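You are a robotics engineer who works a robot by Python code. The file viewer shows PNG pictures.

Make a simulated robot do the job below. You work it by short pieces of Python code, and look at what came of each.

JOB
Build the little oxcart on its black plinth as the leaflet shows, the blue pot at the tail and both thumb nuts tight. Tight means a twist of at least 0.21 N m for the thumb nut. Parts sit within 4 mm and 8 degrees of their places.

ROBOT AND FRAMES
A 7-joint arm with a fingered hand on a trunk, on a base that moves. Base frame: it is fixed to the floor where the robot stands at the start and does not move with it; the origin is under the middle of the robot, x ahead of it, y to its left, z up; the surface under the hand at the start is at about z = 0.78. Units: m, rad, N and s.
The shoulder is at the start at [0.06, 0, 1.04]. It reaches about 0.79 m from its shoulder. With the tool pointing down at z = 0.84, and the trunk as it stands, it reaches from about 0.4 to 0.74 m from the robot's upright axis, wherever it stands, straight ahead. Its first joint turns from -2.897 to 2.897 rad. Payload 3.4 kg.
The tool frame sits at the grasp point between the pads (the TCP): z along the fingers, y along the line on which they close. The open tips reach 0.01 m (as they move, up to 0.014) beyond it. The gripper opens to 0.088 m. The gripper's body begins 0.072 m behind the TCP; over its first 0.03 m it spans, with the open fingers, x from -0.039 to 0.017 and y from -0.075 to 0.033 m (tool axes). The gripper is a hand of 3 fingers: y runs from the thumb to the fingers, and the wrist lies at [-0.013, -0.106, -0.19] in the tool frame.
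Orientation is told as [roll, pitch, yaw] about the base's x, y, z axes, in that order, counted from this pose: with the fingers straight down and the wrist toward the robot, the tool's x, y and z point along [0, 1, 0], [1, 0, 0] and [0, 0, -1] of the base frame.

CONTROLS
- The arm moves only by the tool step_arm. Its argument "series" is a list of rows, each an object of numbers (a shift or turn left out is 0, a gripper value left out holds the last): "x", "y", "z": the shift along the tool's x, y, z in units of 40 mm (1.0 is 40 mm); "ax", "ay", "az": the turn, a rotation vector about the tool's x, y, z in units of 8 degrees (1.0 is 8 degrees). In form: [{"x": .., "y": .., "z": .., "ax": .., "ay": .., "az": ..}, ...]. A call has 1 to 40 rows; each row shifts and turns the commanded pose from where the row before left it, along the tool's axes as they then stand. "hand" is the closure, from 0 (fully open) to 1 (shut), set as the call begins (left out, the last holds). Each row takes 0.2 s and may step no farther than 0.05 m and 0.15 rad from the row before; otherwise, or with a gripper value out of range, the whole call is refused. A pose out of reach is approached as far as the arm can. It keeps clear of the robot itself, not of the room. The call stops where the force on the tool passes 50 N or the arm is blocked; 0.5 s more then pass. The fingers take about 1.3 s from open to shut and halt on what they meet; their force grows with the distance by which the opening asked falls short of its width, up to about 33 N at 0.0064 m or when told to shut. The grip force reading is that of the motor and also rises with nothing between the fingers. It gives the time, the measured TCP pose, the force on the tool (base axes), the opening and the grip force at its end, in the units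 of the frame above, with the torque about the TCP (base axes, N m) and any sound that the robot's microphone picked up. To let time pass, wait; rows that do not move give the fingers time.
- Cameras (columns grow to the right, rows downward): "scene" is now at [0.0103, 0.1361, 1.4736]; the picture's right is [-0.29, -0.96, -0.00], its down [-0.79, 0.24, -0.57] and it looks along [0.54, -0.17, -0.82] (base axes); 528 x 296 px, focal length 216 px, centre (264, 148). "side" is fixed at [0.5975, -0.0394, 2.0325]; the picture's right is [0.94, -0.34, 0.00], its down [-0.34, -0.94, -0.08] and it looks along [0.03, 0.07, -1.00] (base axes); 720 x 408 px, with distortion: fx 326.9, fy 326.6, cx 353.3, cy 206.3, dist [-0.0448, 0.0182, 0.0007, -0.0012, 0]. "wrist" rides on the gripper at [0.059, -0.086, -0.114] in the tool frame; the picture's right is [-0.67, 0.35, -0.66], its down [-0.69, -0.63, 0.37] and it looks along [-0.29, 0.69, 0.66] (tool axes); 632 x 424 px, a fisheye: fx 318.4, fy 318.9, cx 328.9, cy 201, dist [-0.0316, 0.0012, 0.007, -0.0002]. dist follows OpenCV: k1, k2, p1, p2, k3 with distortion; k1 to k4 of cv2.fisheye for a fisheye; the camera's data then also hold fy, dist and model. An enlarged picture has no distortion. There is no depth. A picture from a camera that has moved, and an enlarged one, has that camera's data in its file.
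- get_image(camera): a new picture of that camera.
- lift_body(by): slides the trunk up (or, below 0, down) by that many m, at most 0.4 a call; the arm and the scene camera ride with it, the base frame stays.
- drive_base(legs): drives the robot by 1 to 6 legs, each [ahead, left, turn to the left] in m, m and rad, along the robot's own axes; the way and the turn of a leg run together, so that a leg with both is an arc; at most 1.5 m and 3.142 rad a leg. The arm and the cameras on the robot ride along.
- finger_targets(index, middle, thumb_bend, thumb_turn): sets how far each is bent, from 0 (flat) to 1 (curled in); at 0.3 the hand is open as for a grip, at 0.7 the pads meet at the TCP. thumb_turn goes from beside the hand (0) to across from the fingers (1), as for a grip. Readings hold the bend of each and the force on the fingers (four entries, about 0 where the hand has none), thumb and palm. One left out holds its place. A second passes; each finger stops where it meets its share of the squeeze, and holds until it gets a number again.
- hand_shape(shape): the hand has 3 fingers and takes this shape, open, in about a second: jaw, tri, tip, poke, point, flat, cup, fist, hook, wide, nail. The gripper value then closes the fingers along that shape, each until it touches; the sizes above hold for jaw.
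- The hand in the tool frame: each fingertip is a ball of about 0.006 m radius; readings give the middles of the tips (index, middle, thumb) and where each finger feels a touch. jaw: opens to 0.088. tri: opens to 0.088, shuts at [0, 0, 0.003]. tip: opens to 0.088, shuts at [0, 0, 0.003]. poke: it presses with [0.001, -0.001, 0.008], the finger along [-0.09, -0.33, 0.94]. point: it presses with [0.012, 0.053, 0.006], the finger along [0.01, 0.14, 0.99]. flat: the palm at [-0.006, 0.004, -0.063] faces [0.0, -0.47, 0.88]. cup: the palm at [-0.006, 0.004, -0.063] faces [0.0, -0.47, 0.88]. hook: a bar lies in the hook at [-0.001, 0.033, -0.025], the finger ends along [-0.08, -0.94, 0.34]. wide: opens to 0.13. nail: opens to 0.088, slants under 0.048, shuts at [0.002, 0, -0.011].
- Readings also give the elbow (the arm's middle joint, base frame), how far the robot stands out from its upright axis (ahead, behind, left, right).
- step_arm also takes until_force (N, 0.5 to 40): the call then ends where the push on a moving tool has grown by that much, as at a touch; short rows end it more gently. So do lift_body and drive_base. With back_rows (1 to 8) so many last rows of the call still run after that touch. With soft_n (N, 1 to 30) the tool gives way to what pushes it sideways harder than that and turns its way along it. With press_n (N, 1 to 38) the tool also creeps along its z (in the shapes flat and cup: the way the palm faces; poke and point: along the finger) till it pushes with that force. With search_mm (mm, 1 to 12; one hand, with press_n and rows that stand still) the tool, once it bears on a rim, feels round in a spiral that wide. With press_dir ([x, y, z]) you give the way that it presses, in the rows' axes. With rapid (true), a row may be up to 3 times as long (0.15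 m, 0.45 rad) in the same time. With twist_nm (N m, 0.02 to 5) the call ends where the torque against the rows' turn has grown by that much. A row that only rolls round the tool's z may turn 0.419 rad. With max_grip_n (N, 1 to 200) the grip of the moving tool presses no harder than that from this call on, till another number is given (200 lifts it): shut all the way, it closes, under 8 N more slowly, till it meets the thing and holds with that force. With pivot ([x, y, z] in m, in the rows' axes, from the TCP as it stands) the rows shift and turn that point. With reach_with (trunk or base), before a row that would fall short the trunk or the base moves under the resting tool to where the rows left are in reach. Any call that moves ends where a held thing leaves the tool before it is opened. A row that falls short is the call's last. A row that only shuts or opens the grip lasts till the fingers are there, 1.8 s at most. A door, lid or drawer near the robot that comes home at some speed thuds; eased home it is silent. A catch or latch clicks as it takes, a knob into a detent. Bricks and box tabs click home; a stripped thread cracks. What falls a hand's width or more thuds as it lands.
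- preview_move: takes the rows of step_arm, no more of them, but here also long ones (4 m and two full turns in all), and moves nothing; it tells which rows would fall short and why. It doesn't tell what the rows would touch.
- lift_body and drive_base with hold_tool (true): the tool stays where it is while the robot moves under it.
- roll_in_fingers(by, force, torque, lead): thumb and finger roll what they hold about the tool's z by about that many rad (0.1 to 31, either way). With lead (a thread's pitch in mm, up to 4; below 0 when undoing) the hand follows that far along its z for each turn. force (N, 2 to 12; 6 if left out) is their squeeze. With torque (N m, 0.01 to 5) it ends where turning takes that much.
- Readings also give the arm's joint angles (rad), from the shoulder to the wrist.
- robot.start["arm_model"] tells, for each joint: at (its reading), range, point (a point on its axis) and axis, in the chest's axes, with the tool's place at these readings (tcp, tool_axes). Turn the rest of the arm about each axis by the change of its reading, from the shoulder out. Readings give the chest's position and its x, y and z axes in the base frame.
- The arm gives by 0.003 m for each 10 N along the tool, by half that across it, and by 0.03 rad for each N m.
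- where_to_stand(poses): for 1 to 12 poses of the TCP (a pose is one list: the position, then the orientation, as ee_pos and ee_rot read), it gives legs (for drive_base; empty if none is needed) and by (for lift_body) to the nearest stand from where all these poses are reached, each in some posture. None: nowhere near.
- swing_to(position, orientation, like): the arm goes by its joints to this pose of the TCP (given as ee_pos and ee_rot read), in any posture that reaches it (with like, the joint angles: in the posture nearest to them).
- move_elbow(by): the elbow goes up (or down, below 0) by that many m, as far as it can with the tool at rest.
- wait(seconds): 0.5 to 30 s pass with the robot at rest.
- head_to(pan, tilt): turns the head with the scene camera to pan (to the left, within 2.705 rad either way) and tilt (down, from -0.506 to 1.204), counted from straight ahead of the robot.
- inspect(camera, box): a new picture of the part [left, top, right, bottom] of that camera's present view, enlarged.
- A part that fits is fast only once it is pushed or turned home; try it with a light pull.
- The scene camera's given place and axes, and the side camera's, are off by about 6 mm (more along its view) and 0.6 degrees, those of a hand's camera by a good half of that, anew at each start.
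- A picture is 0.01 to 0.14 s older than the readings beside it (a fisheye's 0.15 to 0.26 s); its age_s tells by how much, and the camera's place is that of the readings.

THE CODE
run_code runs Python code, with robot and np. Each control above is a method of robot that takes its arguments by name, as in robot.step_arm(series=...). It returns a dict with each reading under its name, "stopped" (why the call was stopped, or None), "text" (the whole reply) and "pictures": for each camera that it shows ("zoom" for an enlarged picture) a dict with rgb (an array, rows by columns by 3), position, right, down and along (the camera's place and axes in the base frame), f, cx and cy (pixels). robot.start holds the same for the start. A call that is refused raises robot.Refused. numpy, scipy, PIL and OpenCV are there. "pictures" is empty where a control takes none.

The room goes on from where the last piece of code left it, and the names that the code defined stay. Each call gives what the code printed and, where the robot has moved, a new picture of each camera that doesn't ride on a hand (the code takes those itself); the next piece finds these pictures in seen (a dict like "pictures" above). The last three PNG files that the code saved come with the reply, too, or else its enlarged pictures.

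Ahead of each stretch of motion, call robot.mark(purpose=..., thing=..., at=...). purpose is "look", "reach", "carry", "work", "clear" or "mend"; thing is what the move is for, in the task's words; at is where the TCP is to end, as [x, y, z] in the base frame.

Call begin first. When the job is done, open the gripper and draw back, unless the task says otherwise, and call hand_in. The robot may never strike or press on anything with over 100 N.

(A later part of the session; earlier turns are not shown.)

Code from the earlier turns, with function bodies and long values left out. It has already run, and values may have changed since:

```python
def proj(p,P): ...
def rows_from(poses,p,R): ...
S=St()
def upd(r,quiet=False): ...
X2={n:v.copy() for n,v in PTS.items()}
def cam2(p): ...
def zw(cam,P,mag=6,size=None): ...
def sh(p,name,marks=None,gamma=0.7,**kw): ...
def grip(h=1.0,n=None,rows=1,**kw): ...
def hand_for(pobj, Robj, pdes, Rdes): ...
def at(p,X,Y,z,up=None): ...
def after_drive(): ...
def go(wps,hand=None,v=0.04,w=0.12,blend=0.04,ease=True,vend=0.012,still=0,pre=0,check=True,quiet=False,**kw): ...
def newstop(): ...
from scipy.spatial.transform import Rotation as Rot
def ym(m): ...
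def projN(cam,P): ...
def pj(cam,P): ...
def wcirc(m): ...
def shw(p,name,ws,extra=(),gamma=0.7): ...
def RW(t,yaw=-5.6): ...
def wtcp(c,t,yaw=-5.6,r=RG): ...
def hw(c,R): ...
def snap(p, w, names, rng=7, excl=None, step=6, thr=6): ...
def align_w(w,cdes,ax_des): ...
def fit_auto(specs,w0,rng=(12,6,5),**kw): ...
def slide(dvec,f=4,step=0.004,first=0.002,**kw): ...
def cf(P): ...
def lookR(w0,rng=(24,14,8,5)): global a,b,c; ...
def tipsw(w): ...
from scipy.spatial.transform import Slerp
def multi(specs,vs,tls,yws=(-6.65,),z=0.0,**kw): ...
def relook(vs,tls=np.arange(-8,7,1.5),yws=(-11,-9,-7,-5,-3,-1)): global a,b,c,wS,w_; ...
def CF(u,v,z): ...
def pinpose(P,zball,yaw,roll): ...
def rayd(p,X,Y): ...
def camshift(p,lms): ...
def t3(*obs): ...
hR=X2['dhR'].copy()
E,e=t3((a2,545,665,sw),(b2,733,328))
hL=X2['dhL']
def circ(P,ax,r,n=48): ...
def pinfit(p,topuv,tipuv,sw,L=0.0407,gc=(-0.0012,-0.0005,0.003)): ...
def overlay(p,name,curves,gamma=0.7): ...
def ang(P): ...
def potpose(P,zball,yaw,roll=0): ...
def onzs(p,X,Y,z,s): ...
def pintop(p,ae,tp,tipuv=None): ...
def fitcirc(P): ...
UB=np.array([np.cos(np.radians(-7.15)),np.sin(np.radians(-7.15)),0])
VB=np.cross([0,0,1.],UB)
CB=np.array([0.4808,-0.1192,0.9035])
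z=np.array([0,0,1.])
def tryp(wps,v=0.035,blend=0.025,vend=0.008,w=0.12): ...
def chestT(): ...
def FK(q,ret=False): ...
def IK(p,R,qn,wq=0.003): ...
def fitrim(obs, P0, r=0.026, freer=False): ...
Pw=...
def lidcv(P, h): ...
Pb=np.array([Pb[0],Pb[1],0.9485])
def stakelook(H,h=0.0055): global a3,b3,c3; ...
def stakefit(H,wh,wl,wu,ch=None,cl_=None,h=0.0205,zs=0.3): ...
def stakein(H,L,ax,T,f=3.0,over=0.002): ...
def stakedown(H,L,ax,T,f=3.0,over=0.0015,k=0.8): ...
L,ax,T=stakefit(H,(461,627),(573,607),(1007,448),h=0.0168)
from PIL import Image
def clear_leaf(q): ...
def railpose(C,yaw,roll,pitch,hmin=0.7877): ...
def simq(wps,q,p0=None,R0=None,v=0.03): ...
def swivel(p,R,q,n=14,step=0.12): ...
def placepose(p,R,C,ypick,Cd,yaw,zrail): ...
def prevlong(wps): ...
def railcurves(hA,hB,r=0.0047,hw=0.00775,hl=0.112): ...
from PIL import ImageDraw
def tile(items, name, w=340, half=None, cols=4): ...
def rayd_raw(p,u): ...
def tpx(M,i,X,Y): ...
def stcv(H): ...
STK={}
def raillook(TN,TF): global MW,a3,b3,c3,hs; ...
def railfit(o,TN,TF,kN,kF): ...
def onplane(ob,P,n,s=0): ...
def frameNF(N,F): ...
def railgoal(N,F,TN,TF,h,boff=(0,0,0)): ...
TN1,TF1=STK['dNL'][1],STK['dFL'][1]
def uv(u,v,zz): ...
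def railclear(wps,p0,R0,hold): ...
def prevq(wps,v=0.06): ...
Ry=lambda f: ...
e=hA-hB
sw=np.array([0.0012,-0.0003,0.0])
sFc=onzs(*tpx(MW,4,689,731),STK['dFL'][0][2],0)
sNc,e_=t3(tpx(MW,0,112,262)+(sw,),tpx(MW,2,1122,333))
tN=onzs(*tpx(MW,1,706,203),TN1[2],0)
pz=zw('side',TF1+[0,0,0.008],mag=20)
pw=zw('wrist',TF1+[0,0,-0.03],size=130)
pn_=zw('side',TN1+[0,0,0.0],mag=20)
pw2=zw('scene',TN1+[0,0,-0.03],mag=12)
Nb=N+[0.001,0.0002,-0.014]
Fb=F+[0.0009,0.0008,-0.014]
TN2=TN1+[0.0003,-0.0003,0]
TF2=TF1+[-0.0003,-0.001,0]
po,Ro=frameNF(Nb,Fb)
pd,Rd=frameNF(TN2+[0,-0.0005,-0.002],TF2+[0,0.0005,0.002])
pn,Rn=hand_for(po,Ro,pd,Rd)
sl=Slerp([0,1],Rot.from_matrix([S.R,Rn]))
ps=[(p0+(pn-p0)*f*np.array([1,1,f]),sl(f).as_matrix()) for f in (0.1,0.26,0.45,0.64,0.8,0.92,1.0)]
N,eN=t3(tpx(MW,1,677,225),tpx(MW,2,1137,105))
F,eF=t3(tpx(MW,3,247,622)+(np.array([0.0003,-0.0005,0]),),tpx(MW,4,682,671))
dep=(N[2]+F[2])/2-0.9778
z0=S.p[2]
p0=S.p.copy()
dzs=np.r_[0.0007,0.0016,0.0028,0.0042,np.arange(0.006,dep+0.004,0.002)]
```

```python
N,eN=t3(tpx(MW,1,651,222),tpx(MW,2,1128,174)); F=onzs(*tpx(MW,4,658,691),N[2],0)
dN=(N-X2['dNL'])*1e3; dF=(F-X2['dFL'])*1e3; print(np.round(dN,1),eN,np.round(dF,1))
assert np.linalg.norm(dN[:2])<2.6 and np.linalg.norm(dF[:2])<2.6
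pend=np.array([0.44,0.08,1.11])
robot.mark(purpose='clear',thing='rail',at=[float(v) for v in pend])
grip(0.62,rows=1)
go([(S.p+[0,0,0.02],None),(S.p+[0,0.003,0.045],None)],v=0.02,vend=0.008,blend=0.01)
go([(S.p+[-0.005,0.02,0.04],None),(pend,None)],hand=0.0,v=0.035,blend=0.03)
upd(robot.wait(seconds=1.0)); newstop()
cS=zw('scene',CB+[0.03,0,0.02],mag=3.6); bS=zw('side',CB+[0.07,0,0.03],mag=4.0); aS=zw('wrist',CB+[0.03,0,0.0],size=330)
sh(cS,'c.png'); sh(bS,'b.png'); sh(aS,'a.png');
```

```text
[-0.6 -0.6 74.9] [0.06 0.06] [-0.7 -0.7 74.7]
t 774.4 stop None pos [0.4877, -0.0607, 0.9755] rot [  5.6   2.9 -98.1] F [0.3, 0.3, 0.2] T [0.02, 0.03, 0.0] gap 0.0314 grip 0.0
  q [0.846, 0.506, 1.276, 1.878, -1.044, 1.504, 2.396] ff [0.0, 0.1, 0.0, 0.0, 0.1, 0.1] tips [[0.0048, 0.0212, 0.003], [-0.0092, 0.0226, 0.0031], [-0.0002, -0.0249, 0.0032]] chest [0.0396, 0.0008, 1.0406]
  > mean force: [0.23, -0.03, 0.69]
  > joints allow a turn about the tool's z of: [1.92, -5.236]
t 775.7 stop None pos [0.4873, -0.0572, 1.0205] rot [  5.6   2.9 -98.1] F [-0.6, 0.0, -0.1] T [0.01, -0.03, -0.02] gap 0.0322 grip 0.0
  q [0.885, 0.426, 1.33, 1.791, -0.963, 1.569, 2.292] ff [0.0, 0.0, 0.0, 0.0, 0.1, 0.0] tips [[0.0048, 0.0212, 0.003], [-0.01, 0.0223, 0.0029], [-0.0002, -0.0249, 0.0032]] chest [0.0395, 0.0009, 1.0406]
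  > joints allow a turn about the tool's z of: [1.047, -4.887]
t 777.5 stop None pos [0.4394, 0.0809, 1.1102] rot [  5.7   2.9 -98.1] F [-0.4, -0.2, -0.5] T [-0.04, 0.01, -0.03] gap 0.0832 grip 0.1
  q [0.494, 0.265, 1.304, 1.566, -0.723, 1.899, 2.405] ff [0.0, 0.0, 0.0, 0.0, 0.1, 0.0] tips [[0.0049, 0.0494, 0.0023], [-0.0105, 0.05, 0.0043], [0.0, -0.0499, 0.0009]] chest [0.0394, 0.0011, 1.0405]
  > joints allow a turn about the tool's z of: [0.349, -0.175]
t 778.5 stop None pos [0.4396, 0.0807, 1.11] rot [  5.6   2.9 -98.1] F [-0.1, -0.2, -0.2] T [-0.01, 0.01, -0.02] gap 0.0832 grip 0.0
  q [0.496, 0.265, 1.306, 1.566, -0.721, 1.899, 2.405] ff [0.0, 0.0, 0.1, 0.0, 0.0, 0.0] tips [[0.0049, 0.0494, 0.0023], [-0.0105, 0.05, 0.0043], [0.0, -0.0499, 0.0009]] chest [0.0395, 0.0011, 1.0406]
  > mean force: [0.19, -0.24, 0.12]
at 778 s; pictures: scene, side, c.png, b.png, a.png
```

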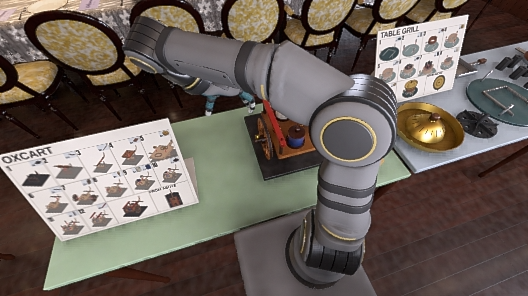

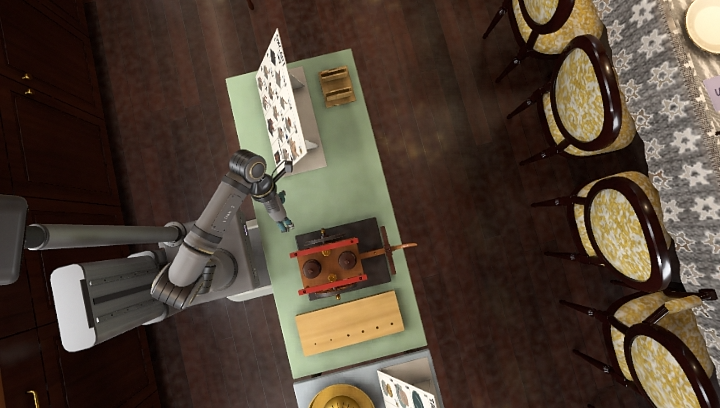

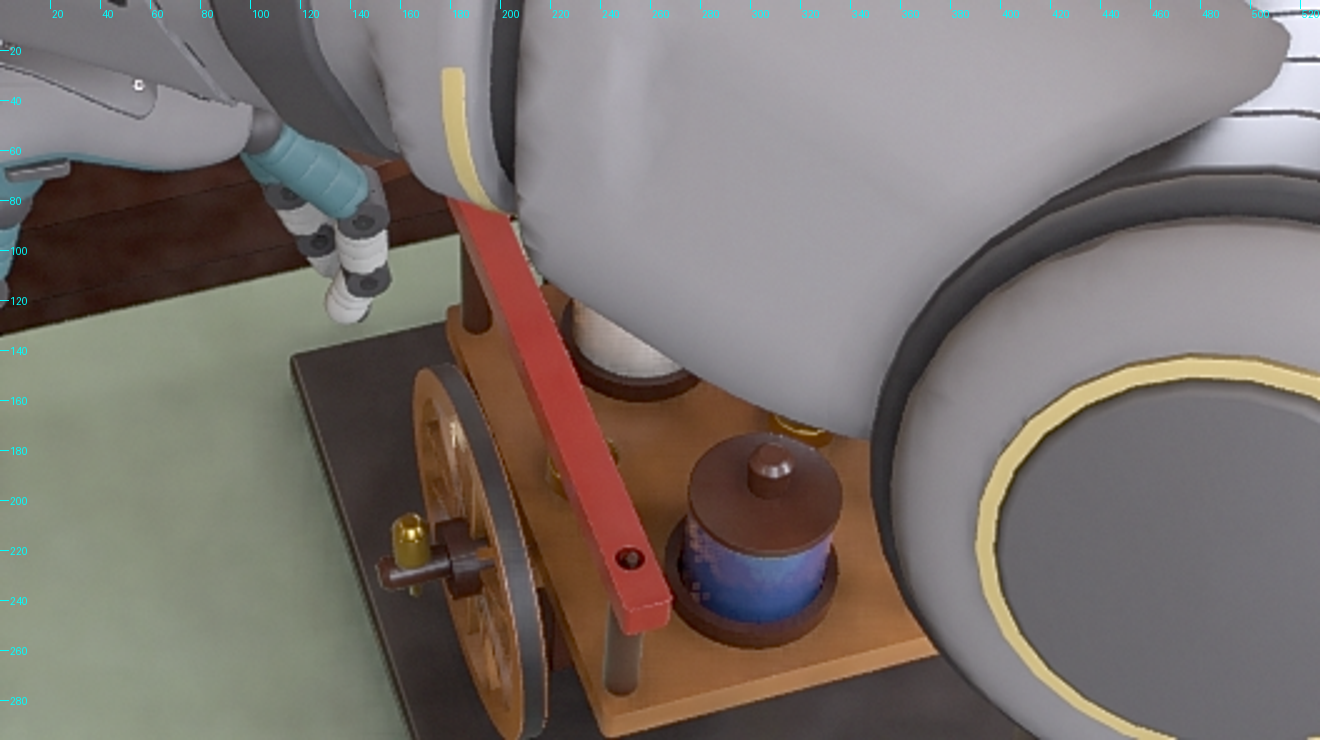

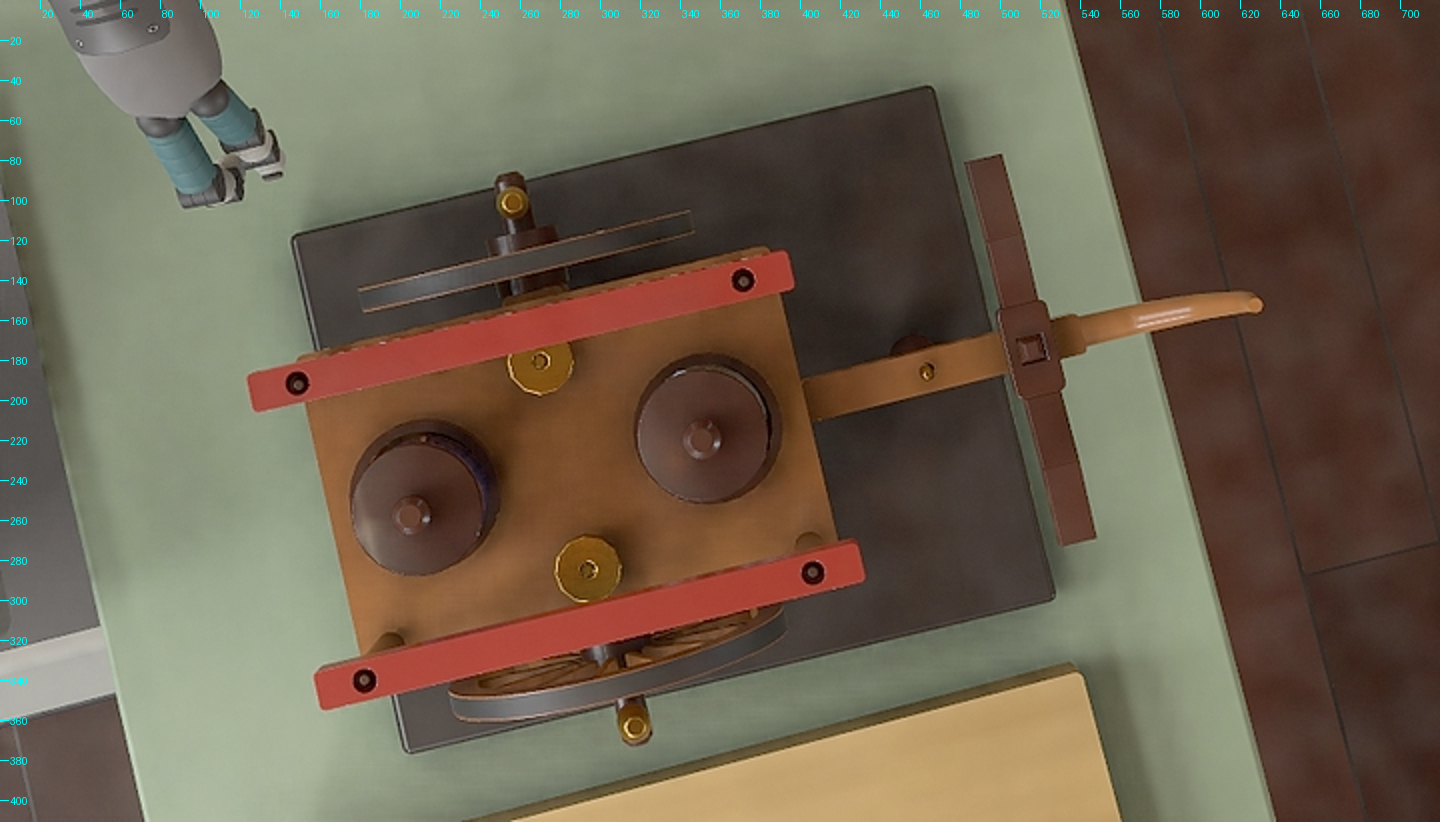

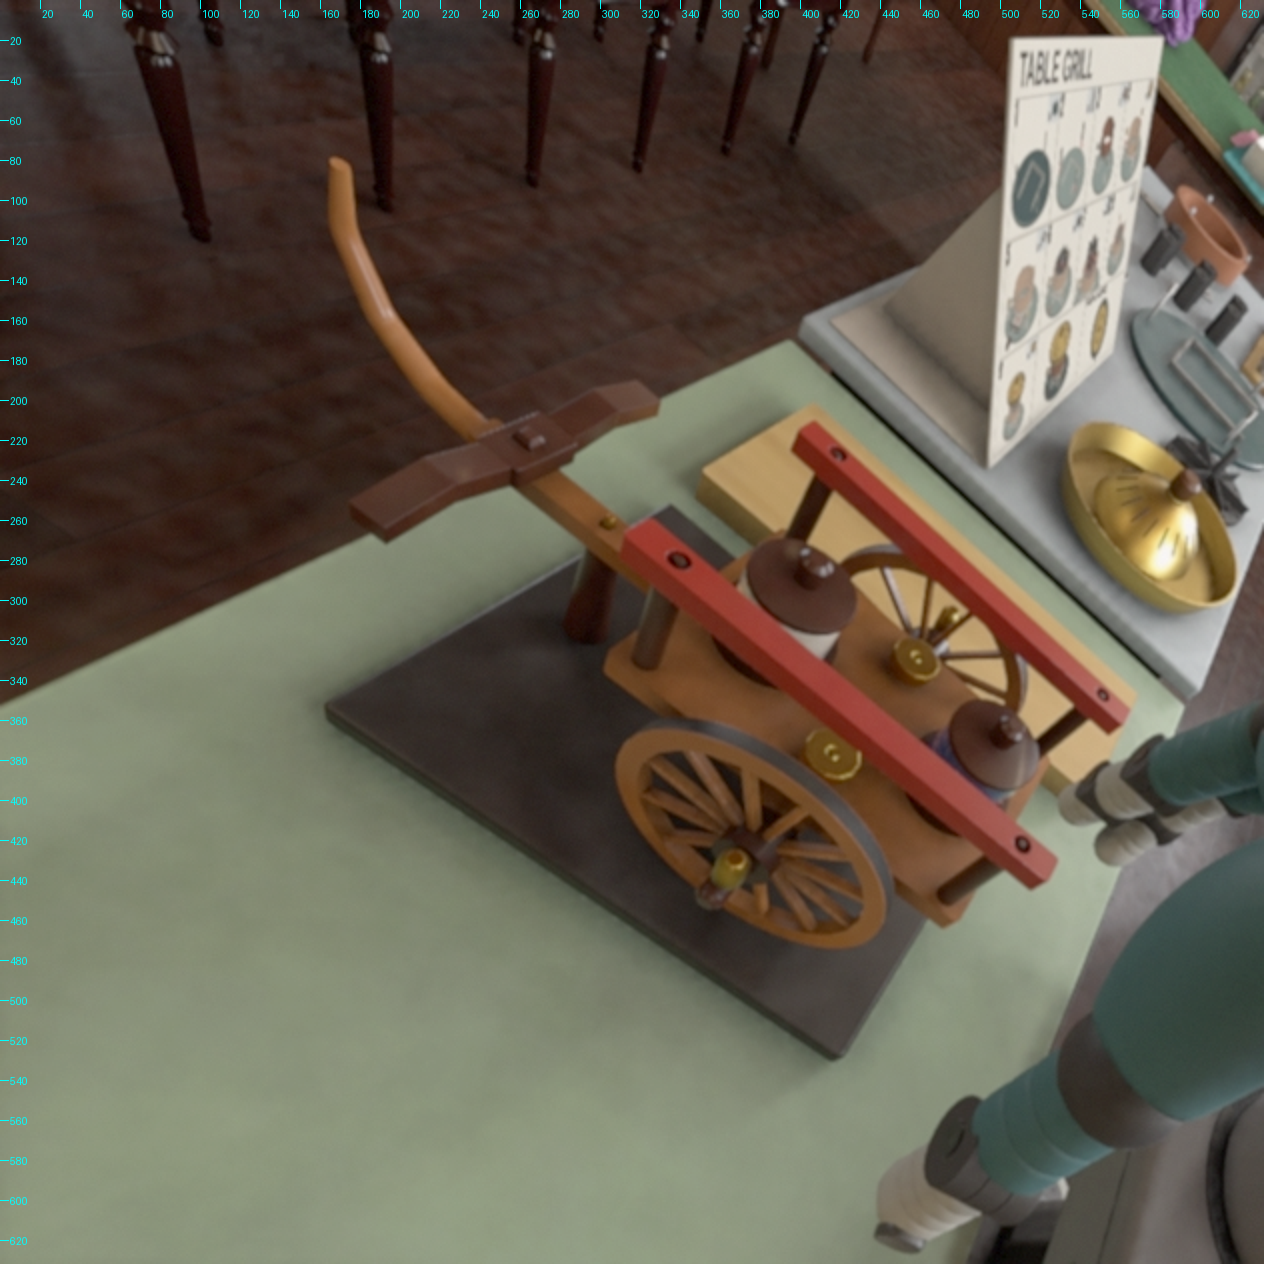

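```python
it=[]
for H in (hL,hR):
    P=H+[0,0,0.02]; it.append((zw('side',P,mag=20),P,[circ(P,z,0.0035,12),circ(H+[0,0,0.004],z,0.007,16)],0.03))
for P in (Pw,Pb):
    P=np.array([P[0],P[1],0.9535]); it.append((zw('side',P,mag=12),P,[circ(P,z,0.027,36),circ(np.r_[P[:2],0.972],z,0.0045,12),circ(np.r_[P[:2],0.911],z,0.031,36)],0.042))
it.append((zw('scene',hL,mag=14),hL,[np.array([hL+[0,0,t] for t in np.linspace(-0.02,0.022,15)])],0.035))
it.append((zw('wrist',hL,size=70),hL,[np.array([hL+[0,0,t] for t in np.linspace(-0.02,0.022,15)])],0.035))
MV=tile(it,'a.png',w=450,cols=3)
pz=robot.inspect(camera='scene',box=[112,165,200,215])['pictures']['zoom']
Image.fromarray(pz['rgb']).resize((pz['rgb'].shape[1]*2+200,int((pz['rgb'].shape[1]*2+200)*pz['rgb'].shape[0]/pz['rgb'].shape[1])),Image.LANCZOS).save('b.png')
for k,X,Y in (('dNL',297,384),('dFL',743,281),('dNR',364,680),('dFR',812,572)): print(k,np.round((at(bS,X,Y,0.978)-X2[k])*1e3,1)[:2])
print(Pw,Pb,CB)
for nm,X,Y in (('Lw_n',362,300),('Lw_f',692,222),('Rw_n',451,704),('Rw_f',786,624)):
    P=at(bS,X,Y,0.882)-CB; print(nm,round(P@UB*1e3,1),round(P@VB*1e3,1))
```

```text
dNL [-0.6 -0.7]
dFL [-0.4  0.6]
dNR [ 1.2 -1.1]
dFR [1.2 1. ]
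[ 0.5419 -0.1255  0.9485] [ 0.42   -0.1141  0.9485] [ 0.4808 -0.1192  0.9035]
Lw_n -75.0 85.5
Lw_f 74.0 87.2
Rw_n -73.4 -93.8
Rw_f 76.2 -92.1
at 778 s; pictures: a.png, b.png
```

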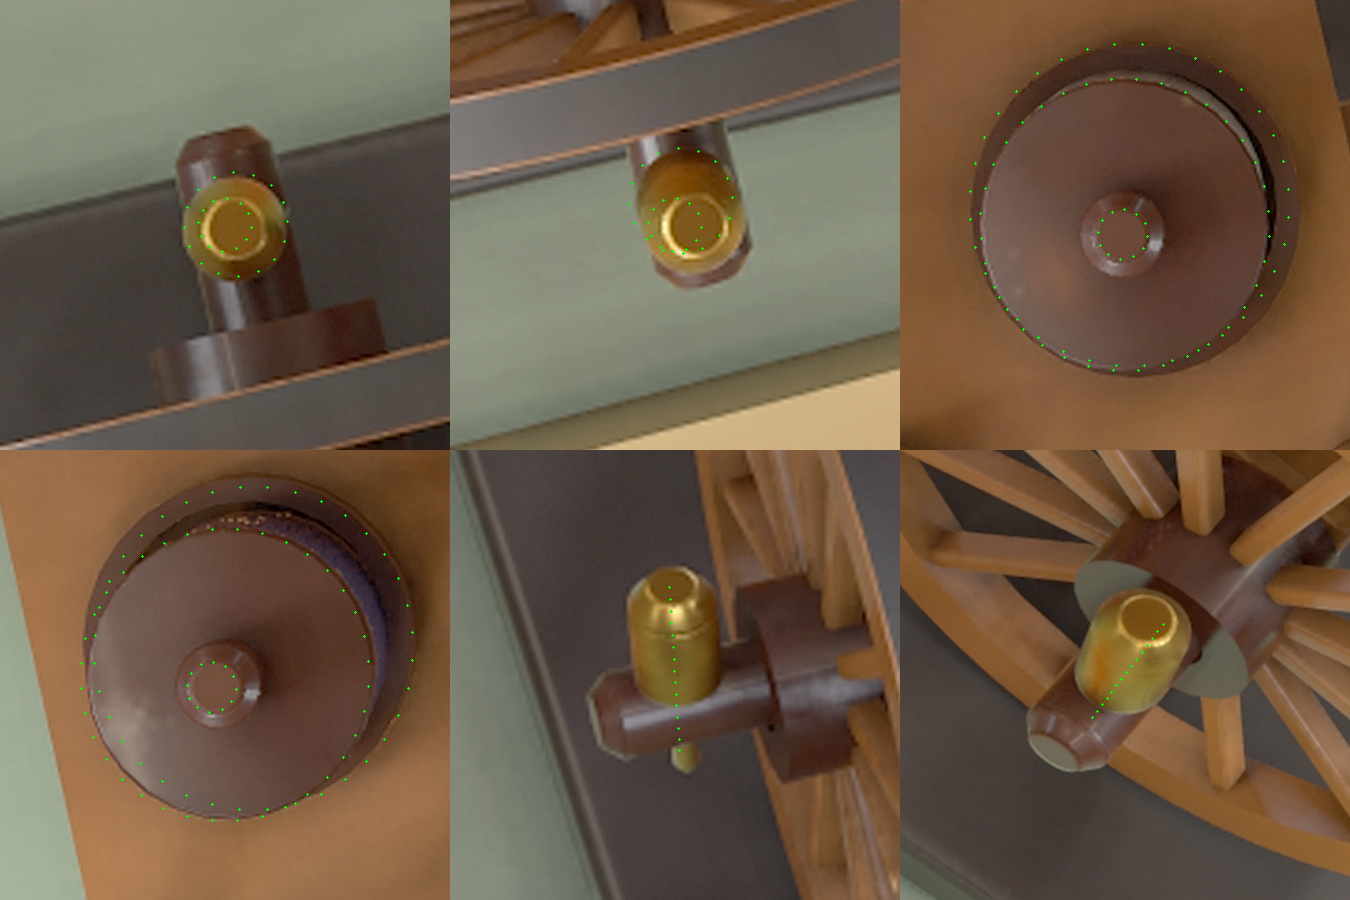

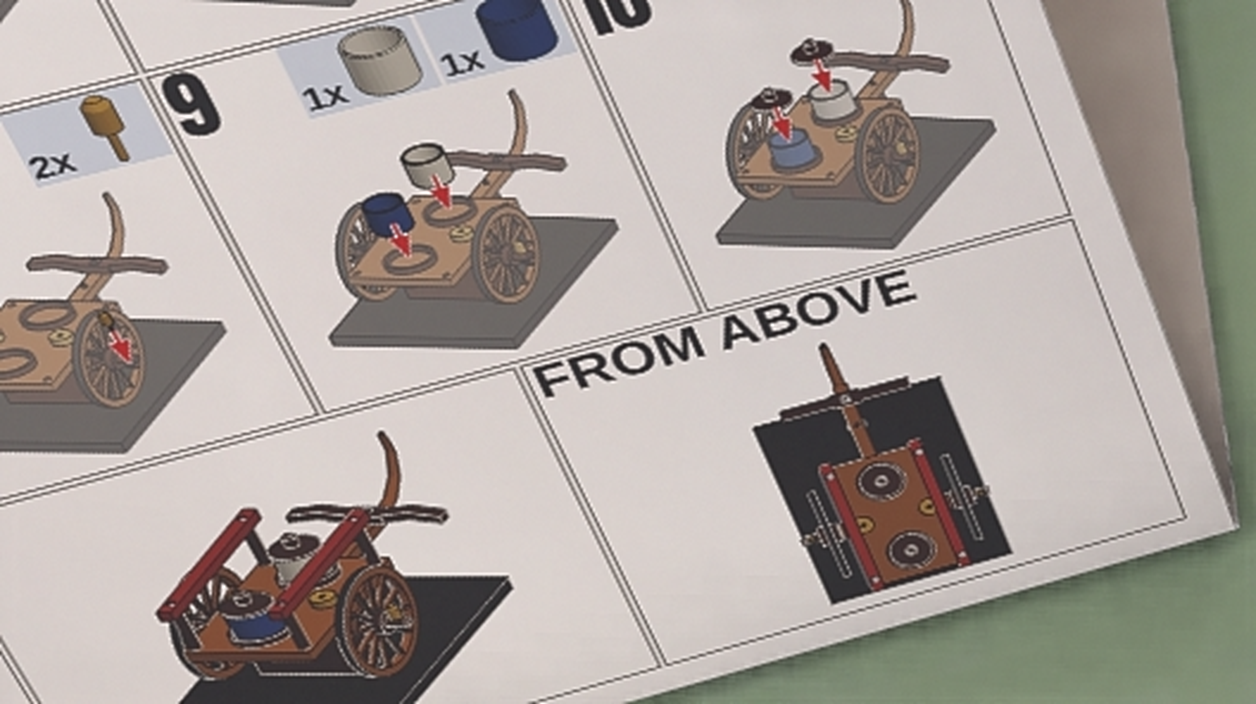

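```python
AC=(hL+hR)/2; AC[2]=0.876; VA=(hL-hR); VA[2]=0; VA/=np.linalg.norm(VA); UA=np.cross(VA,z); print(AC,np.degrees(np.arctan2(UA[1],UA[0])),np.linalg.norm(hL-hR)/2)
def wp(u,v,h=0): return AC+UA*u+VA*v+np.array([0,0,h])
def vt(u,sg,h=0): return [np.array([wp(u,sg*v,h) for v in (0.075,0.08,0.085,0.09,0.095,0.1,0.105)])]
it=[]
for sg in (1,-1):
    for u,h,hm in ((-0.075,0,0.022),(0,0.0,0.034),(0.075,0,0.022)):
        P=wp(u,sg*0.092,h); it.append((zw('side',P,mag=14),P,vt(u,sg,h) if u else vt(0.0135,sg)+vt(-0.0135,sg)+vt(0.0,sg,0.075),hm))
MV=tile(it,'a.png',w=450,cols=3)
pz=robot.inspect(camera='scene',box=[160,187,188,209])['pictures']['zoom']
Image.fromarray(pz['rgb']).resize((1300,int(1300*pz['rgb'].shape[0]/pz['rgb'].shape[1])),Image.LANCZOS).save('b.png'); LFZ=pz
P=hR+[0,0,0.01]; MP=tile([(zw('side',P,mag=24),P,[],0.016),(zw('wrist',P,size=60),P,[np.array([hR+[0,0,t] for t in np.linspace(-0.02,0.02,9)])],0.035)],'c.png',w=650,cols=2)
```

```text
[ 0.481  -0.1209  0.876 ] -6.555259078541552 0.11486777584894263
at 778 s; pictures: a.png, b.png, c.png
```

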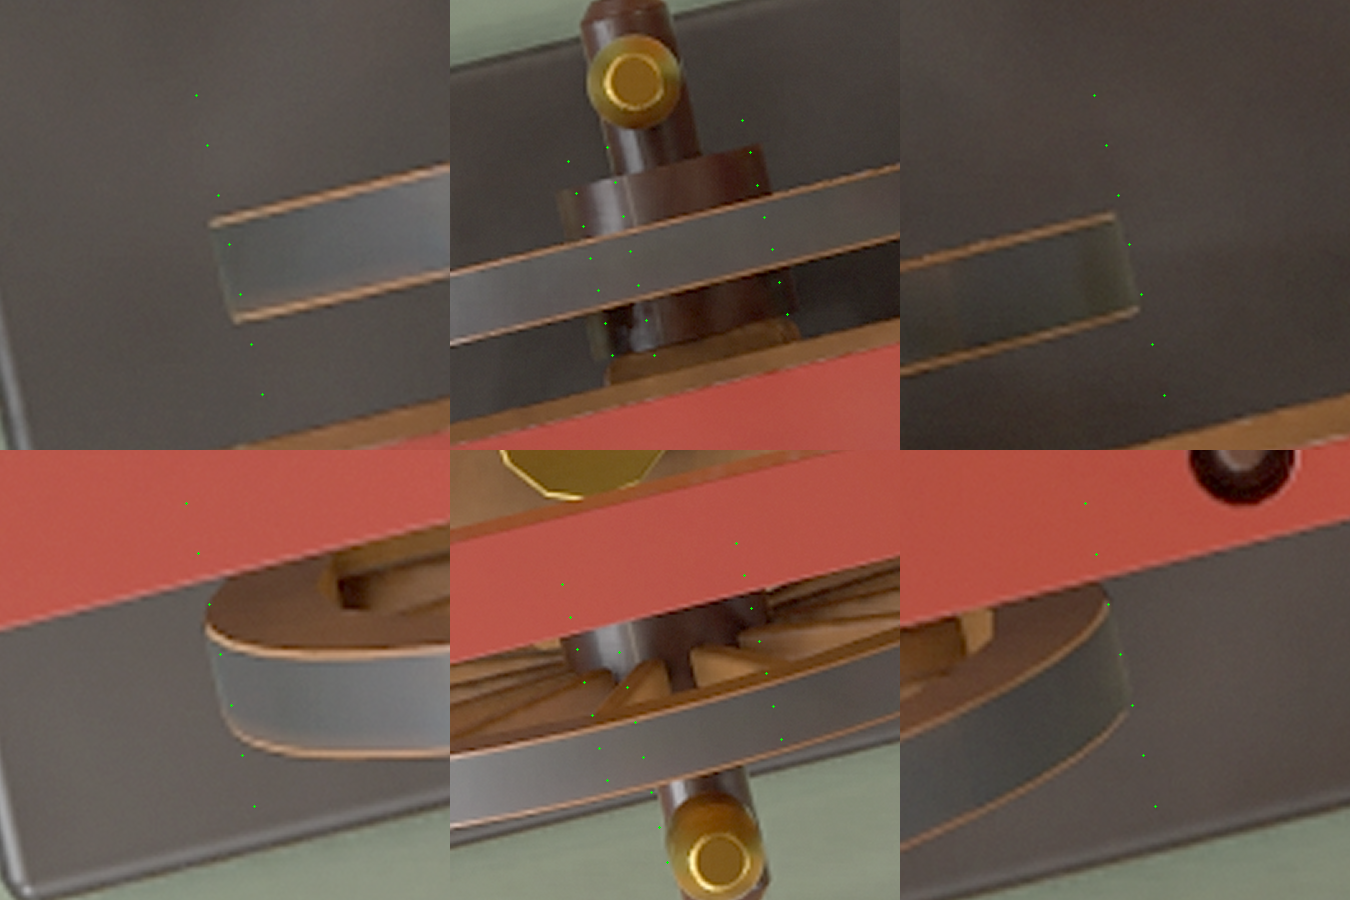

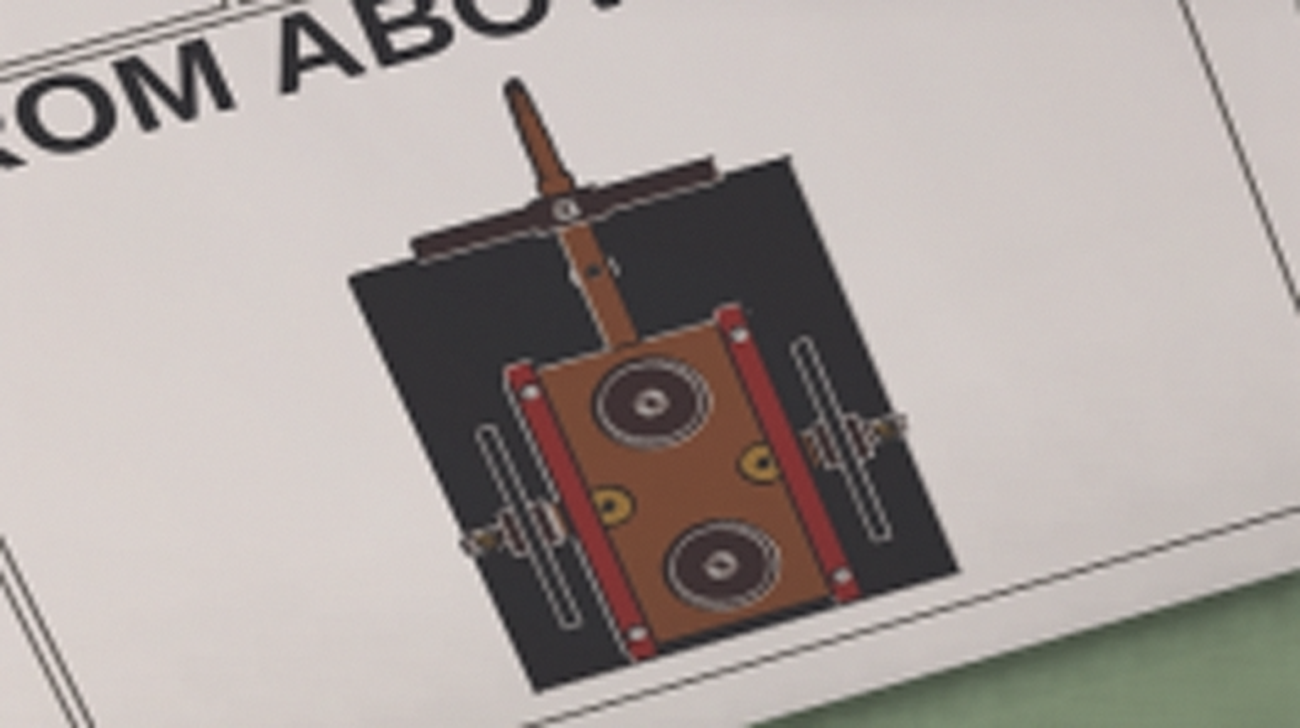

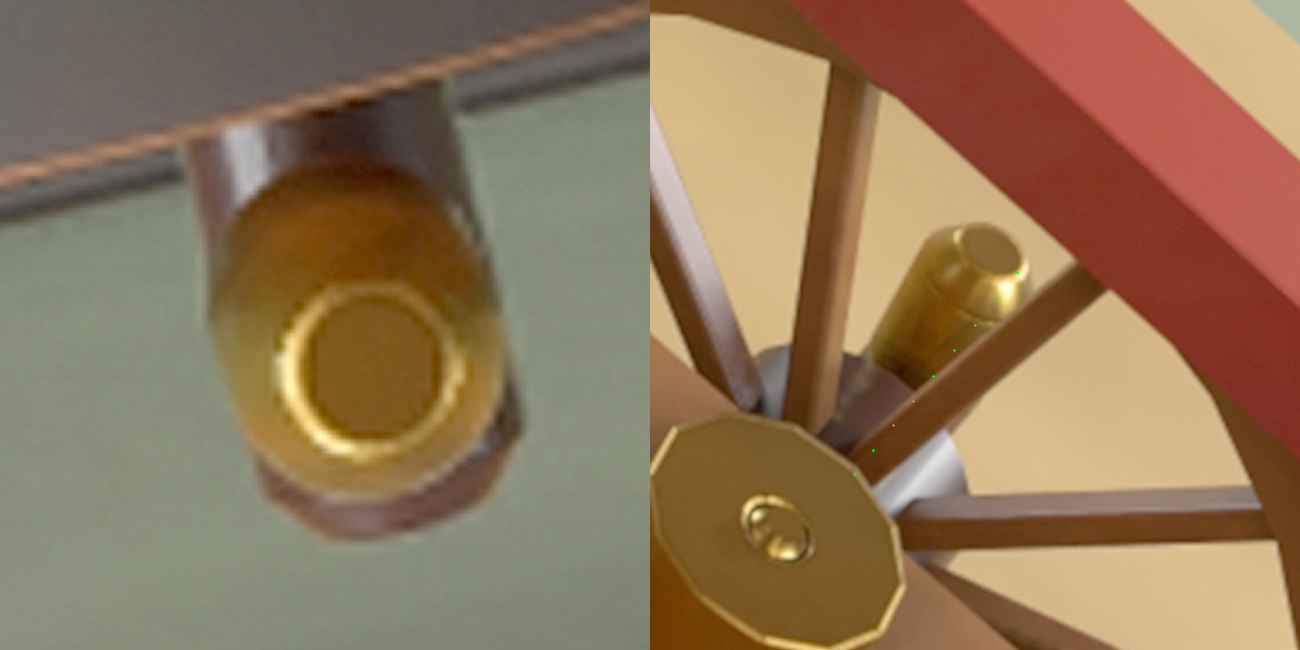

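```python
import cv2
from scipy.ndimage import map_coordinates, gaussian_filter1d
pz=robot.inspect(camera='scene',box=[162,189,186,209])['pictures']['zoom']; img=pz['rgb'].astype(float); print(img.shape,LFZ['rgb'].shape)
img=LFZ['rgb'].astype(float); k=1300/img.shape[1]
# plinth corners and rail holes in the saved picture
src=np.array([[530,391],[739,334],[637,634],[842,576]],float)
pl=np.array([[348,277],[790,155],[535,693],[960,572]],float)
Hp=cv2.getPerspectiveTransform(((pl+0.5)/k-0.5).astype(np.float32),np.array([[-1,1],[1,1],[-1,-1],[1,-1]],np.float32))
hh=cv2.perspectiveTransform(((src+0.5)/k-0.5)[None],Hp)[0]; print(hh)
sv=0.12/((hh[1,0]+hh[3,0]-hh[0,0]-hh[2,0])/2); su=0.184/((hh[0,1]+hh[1,1]-hh[2,1]-hh[3,1])/2); print('plinth half sizes',sv,su); c0=hh.mean(0)
vs=np.arange(-0.14,0.14,0.00025); us=np.arange(0.2,-0.13,-0.00025); VV,UU=np.meshgrid(vs,us)
pts=cv2.perspectiveTransform(np.c_[VV.ravel()/sv+c0[0],UU.ravel()/su+c0[1]][None],np.linalg.inv(Hp))[0]
rect=np.stack([map_coordinates(img[...,c],[pts[:,1],pts[:,0]],order=3).reshape(VV.shape) for c in range(3)],-1)
im=Image.fromarray(np.clip(rect*1.2,0,255).astype(np.uint8)); dr=ImageDraw.Draw(im)
for v in (0.06,0.075,0.0877,0.115):
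    for sg in (-1,1): x=(sg*v-vs[0])/0.00025; dr.line([x,360,x,420],fill=(0,255,0)); dr.line([x,1190,x,1250],fill=(0,255,0))
im.save('a.png')
g=rect.mean(2); m=(abs(us)>0.022)&(abs(us)<0.066); prof=g[m].mean(0)
from scipy.signal import find_peaks
pk=find_peaks(prof,prominence=8)[0]; print('peaks mm',np.round(vs[pk]*1e3,1))
red=(rect[...,0]-rect[...,1])[m].mean(0)
dg=np.gradient(gaussian_filter1d(g[(us>0.1)&(us<0.17)].mean(0),2)); print('plinth edges',vs[np.argmin(dg[:200])],vs[-200+np.argmax(dg[-200:])])
for sg in (-1,1):
    w=(abs(vs-sg*0.06)<0.014); t=np.clip(red[w]-0.75*red[w].max(),0,None); print('rail',(vs[w]*t).sum()/t.sum())
```

```text
(296, 528, 3) (296, 528, 3)
[[-0.4702  0.3124]
 [ 0.4863  0.3068]
 [-0.4682 -0.8676]
 [ 0.4938 -0.8688]]
plinth half sizes 0.12510285890625167 0.15622567423897266
peaks mm [-96.5 -87.2 -71.2 -63.7 -48.5 -27.5  -6.    4.3  30.8  62.   84.8  94. ]
plinth edges -0.1275 0.12225000000000019
rail -0.061109244643857155
rail 0.05879809151010351
at 778 s; pictures: a.png
```

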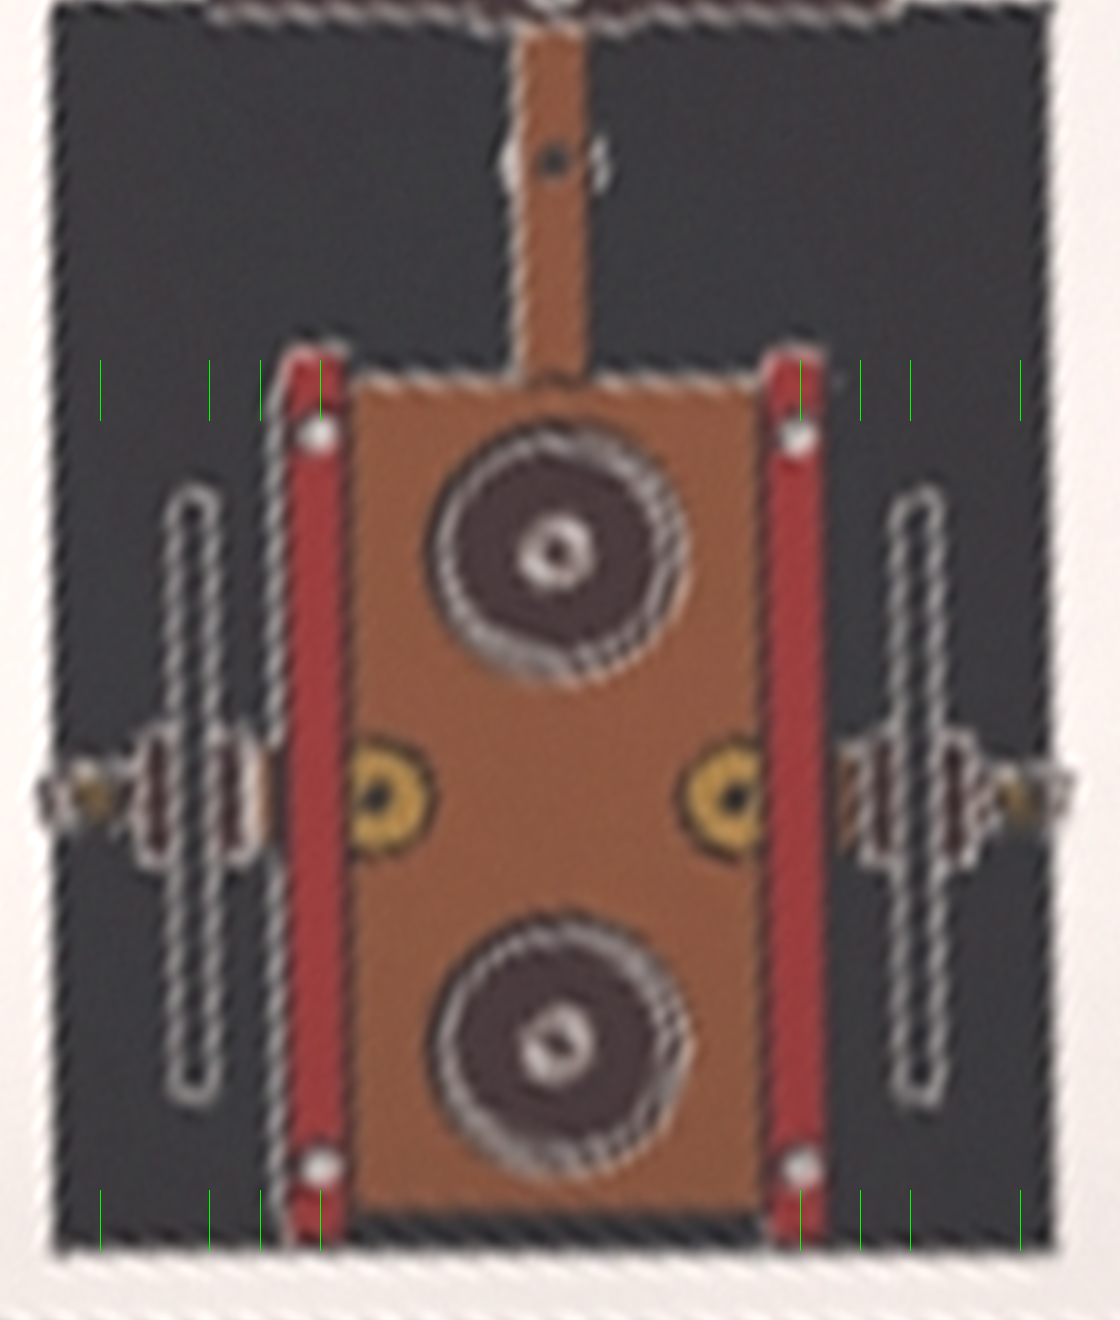

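```python
zp=X2['pl_FL'][2]; print(zp)
cor=[at(bS,X,Y,zp) for X,Y in ((292,237),(932,86),(1055,597),(405,754))]
MC=tile([(zw('side',c,mag=20),c,[[c]],0.016) for c in cor],'a.png',w=340,cols=4)
def plinth_edges():
    L=[]
    for a,b,sg in ((cor[0],cor[1],1),(cor[3],cor[2],-1),(cor[0],cor[3],2),(cor[1],cor[2],3)):
        e=(b-a)/np.linalg.norm(b-a); n=np.cross(z,e); pts=[]
        for t in ((0.05,0.1,0.15,0.2,0.5,0.6,0.7,0.8,0.9,0.95) if abs(sg)==1 else (0.05,0.1,0.15,0.85,0.9,0.95)):
            if sg==-1 and 0.07<t<0.62: continue
            P=a+(b-a)*t; ds=np.linspace(-0.006,0.006,121); u=proj(cam2(bS),P+ds[:,None]*n)
            g=map_coordinates(bS['rgb'].astype(float).mean(2),[u[:,1],u[:,0]],order=1); i=np.argmax(abs(np.gradient(gaussian_filter1d(g,3)))); pts.append(P+ds[i]*n)
        L.append(np.array(pts))
    return L
E=plinth_edges()
for e in E: print(np.round((e-AC)@UA*1e3,1),np.round((e-AC)@VA*1e3,1))
for nm,P in (('bed',CB),('white',Pw),('blue',Pb),('yoke',at(bS,1030,349,0.925)),('pole pin',at(bS,927,371,0.895)),('railL_n',at(bS,297,384,0.978)),('railL_f',at(bS,743,281,0.978)),('railR_n',at(bS,364,680,0.978)),('railR_f',at(bS,812,572,0.978)),('studL',at(bS,540,361,0.919)),('studR',at(bS,588,570,0.919)),('lidW',at(bS,702,440,0.972)),('lidB',at(bS,410,517,0.972))):
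    print(nm,np.round([(P-AC)@UA*1e3,(P-AC)@VA*1e3],1))
# right pin: top face against the lower rim of its head
for hh_ in (0.017,0.019,0.021):
    t=onzs(*tpx(MP,0,371,368),hR[2]+hh_,0); b=onzs(*tpx(MP,0,345,300),hR[2]+0.0005,0); dv=t-b; print(hh_,np.round(dv*1e3,1),round(np.degrees(np.arctan2(np.linalg.norm(dv[:2]),dv[2])),1))
T,e=t3(tpx(MP,0,371,368),tpx(MP,1,992,247)); print(np.round((T-hR)*1e3,1),e)
```

```text
0.7955202992488271
Traceback (most recent call last):
  File "code259", line 3, in <module>
    MC=tile([(zw('side',c,mag=20),c,[[c]],0.016) for c in cor],'a.png',w=340,cols=4)
  File "code230", line 17, in tile
    for x,y in (proj(c,np.array(cu))-box[:2])*s: dr.ellipse([x-1,y-1,x+1,y+1],fill=(0,255,0))
        ^^^
TypeError: cannot unpack non-iterable numpy.float64 object
at 778 s; pictures: 1768_zoom.png, 1769_zoom.png, 1770_zoom.png
```

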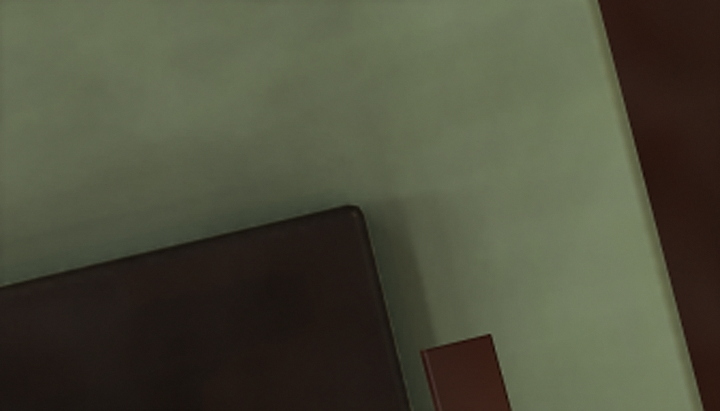

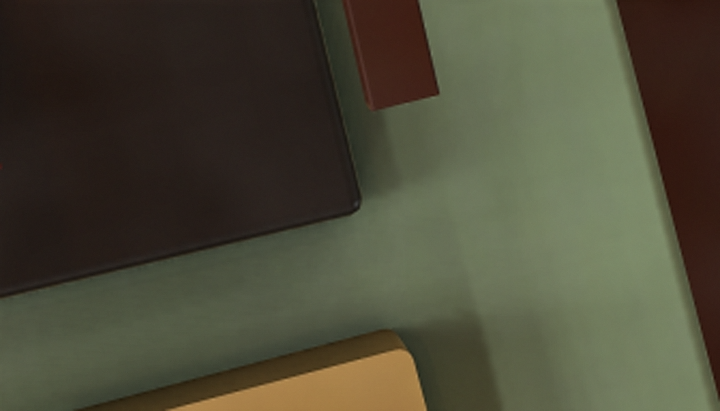

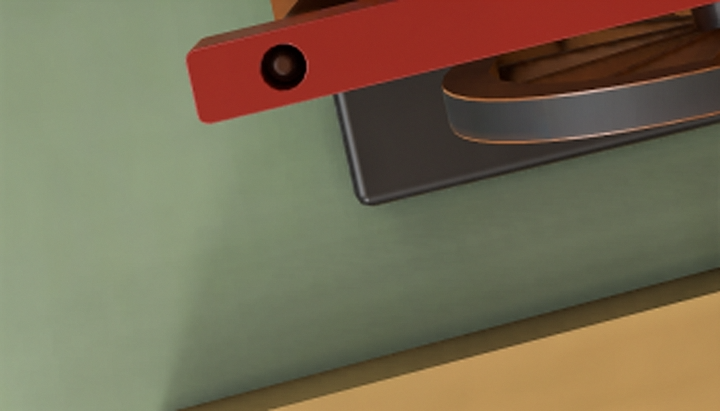

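```python
def plinth_edges():
    L=[]
    for a,b,sg in ((cor[0],cor[1],1),(cor[3],cor[2],-1),(cor[0],cor[3],2),(cor[1],cor[2],3)):
        e=(b-a)/np.linalg.norm(b-a); n=np.cross(z,e); pts=[]
        for t in ((0.05,0.1,0.15,0.2,0.5,0.6,0.7,0.8,0.9,0.95) if abs(sg)==1 else (0.05,0.1,0.15,0.85,0.93,0.96)):
            if sg==-1 and 0.07<t<0.62: continue
            P=a+(b-a)*t; ds=np.linspace(-0.006,0.006,121); u=proj(cam2(bS),P+ds[:,None]*n)
            g=map_coordinates(bS['rgb'].astype(float).mean(2),[u[:,1],u[:,0]],order=1); i=np.argmax(abs(np.gradient(gaussian_filter1d(g,3)))); pts.append(P+ds[i]*n)
        L.append(np.array(pts))
    return L
E=plinth_edges()
for e in E: print(np.round((e-AC)@UA*1e3,1),np.round((e-AC)@VA*1e3,1))
for nm,P in (('bed',CB),('white',Pw),('blue',Pb),('yoke',at(bS,1030,349,0.925)),('pole pin',at(bS,927,371,0.895)),('railL_n',at(bS,297,384,0.978)),('railL_f',at(bS,743,281,0.978)),('railR_n',at(bS,364,680,0.978)),('railR_f',at(bS,812,572,0.978)),('studL',at(bS,540,361,0.919)),('studR',at(bS,588,570,0.919)),('lidW',at(bS,702,440,0.972)),('lidB',at(bS,410,517,0.972))):
    print(nm,np.round([(P-AC)@UA*1e3,(P-AC)@VA*1e3],1))
for hh_ in (0.017,0.019,0.021):
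    t=onzs(*tpx(MP,0,371,368),hR[2]+hh_,0); b=onzs(*tpx(MP,0,345,300),hR[2]+0.0005,0); dv=t-b; print(hh_,np.round(dv*1e3,1),round(np.degrees(np.arctan2(np.linalg.norm(dv[:2]),dv[2])),1))
T,e=t3(tpx(MP,0,371,368),tpx(MP,1,992,247)); print(np.round((T-hR)*1e3,1),e)
ps_=zw('side',hR+[0,0,0.01],mag=24); pl_=zw('side',hL+[0,0,0.01],mag=24)
def pinmodel(H,lean):
    ax=np.array([*(UA[:2]*np.sin(np.radians(lean))),np.cos(np.radians(lean))]); b=H+UA*0.006*np.sin(np.radians(lean))
    return [circ(b+ax*0.0005,ax,0.007,28),circ(b+ax*0.014,ax,0.007,28),circ(b+ax*0.0195,ax,0.0035,14)]
tile([(ps_,hR+[0,0,0.01],pinmodel(hR+[0,-0.0006,0],l),0.013) for l in (0,5,10)]+[(pl_,hL+[0,0,0.01],pinmodel(hL+[0,-0.0006,0],l),0.013) for l in (0,5,10)],'a.png',w=450,cols=3);
```

```text
[-98.3 -82.7 -67.1 -51.5  42.   73.2 104.4 135.5 166.7 182.3] [125.9 125.5 125.5 125.7 125.8 125.7 126.  125.6 125.8 125.6]
[-98.7 104.4 135.7 166.9 182.5] [-123.4 -123.3 -123.3 -123.1 -123.1]
[-114.1 -114.  -112.8 -120.1 -115.3 -114. ] [ 111.5   99.2   86.8  -85.9 -105.7 -113.1]
[198.4 198.4 198.3 198.4 198.5 198.6] [ 111.9   99.6   87.3  -85.  -104.7 -112.1]
bed [-0.4  1.6]
white [61.1  2.3]
blue [-61.4  -0.3]
yoke [202.6   3.6]
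pole pin [159.5   2.1]
railL_n [-92.1  61.6]
railL_f [91.8 60.8]
railR_n [-91.4 -58.8]
railR_f [ 92.3 -58.2]
studL [-0.6 45.7]
studR [ -0.4 -44.4]
lidW [61.1  2.2]
lidB [-60.4  -0.8]
0.017 [ 2.  -0.7 16.5] 7.2
0.019 [ 2.2 -0.3 18.5] 6.8
0.021 [ 2.4  0.  20.5] 6.7
[ 3.2 -1.  19.9] [0.61 0.61]
at 778 s; pictures: a.png
```

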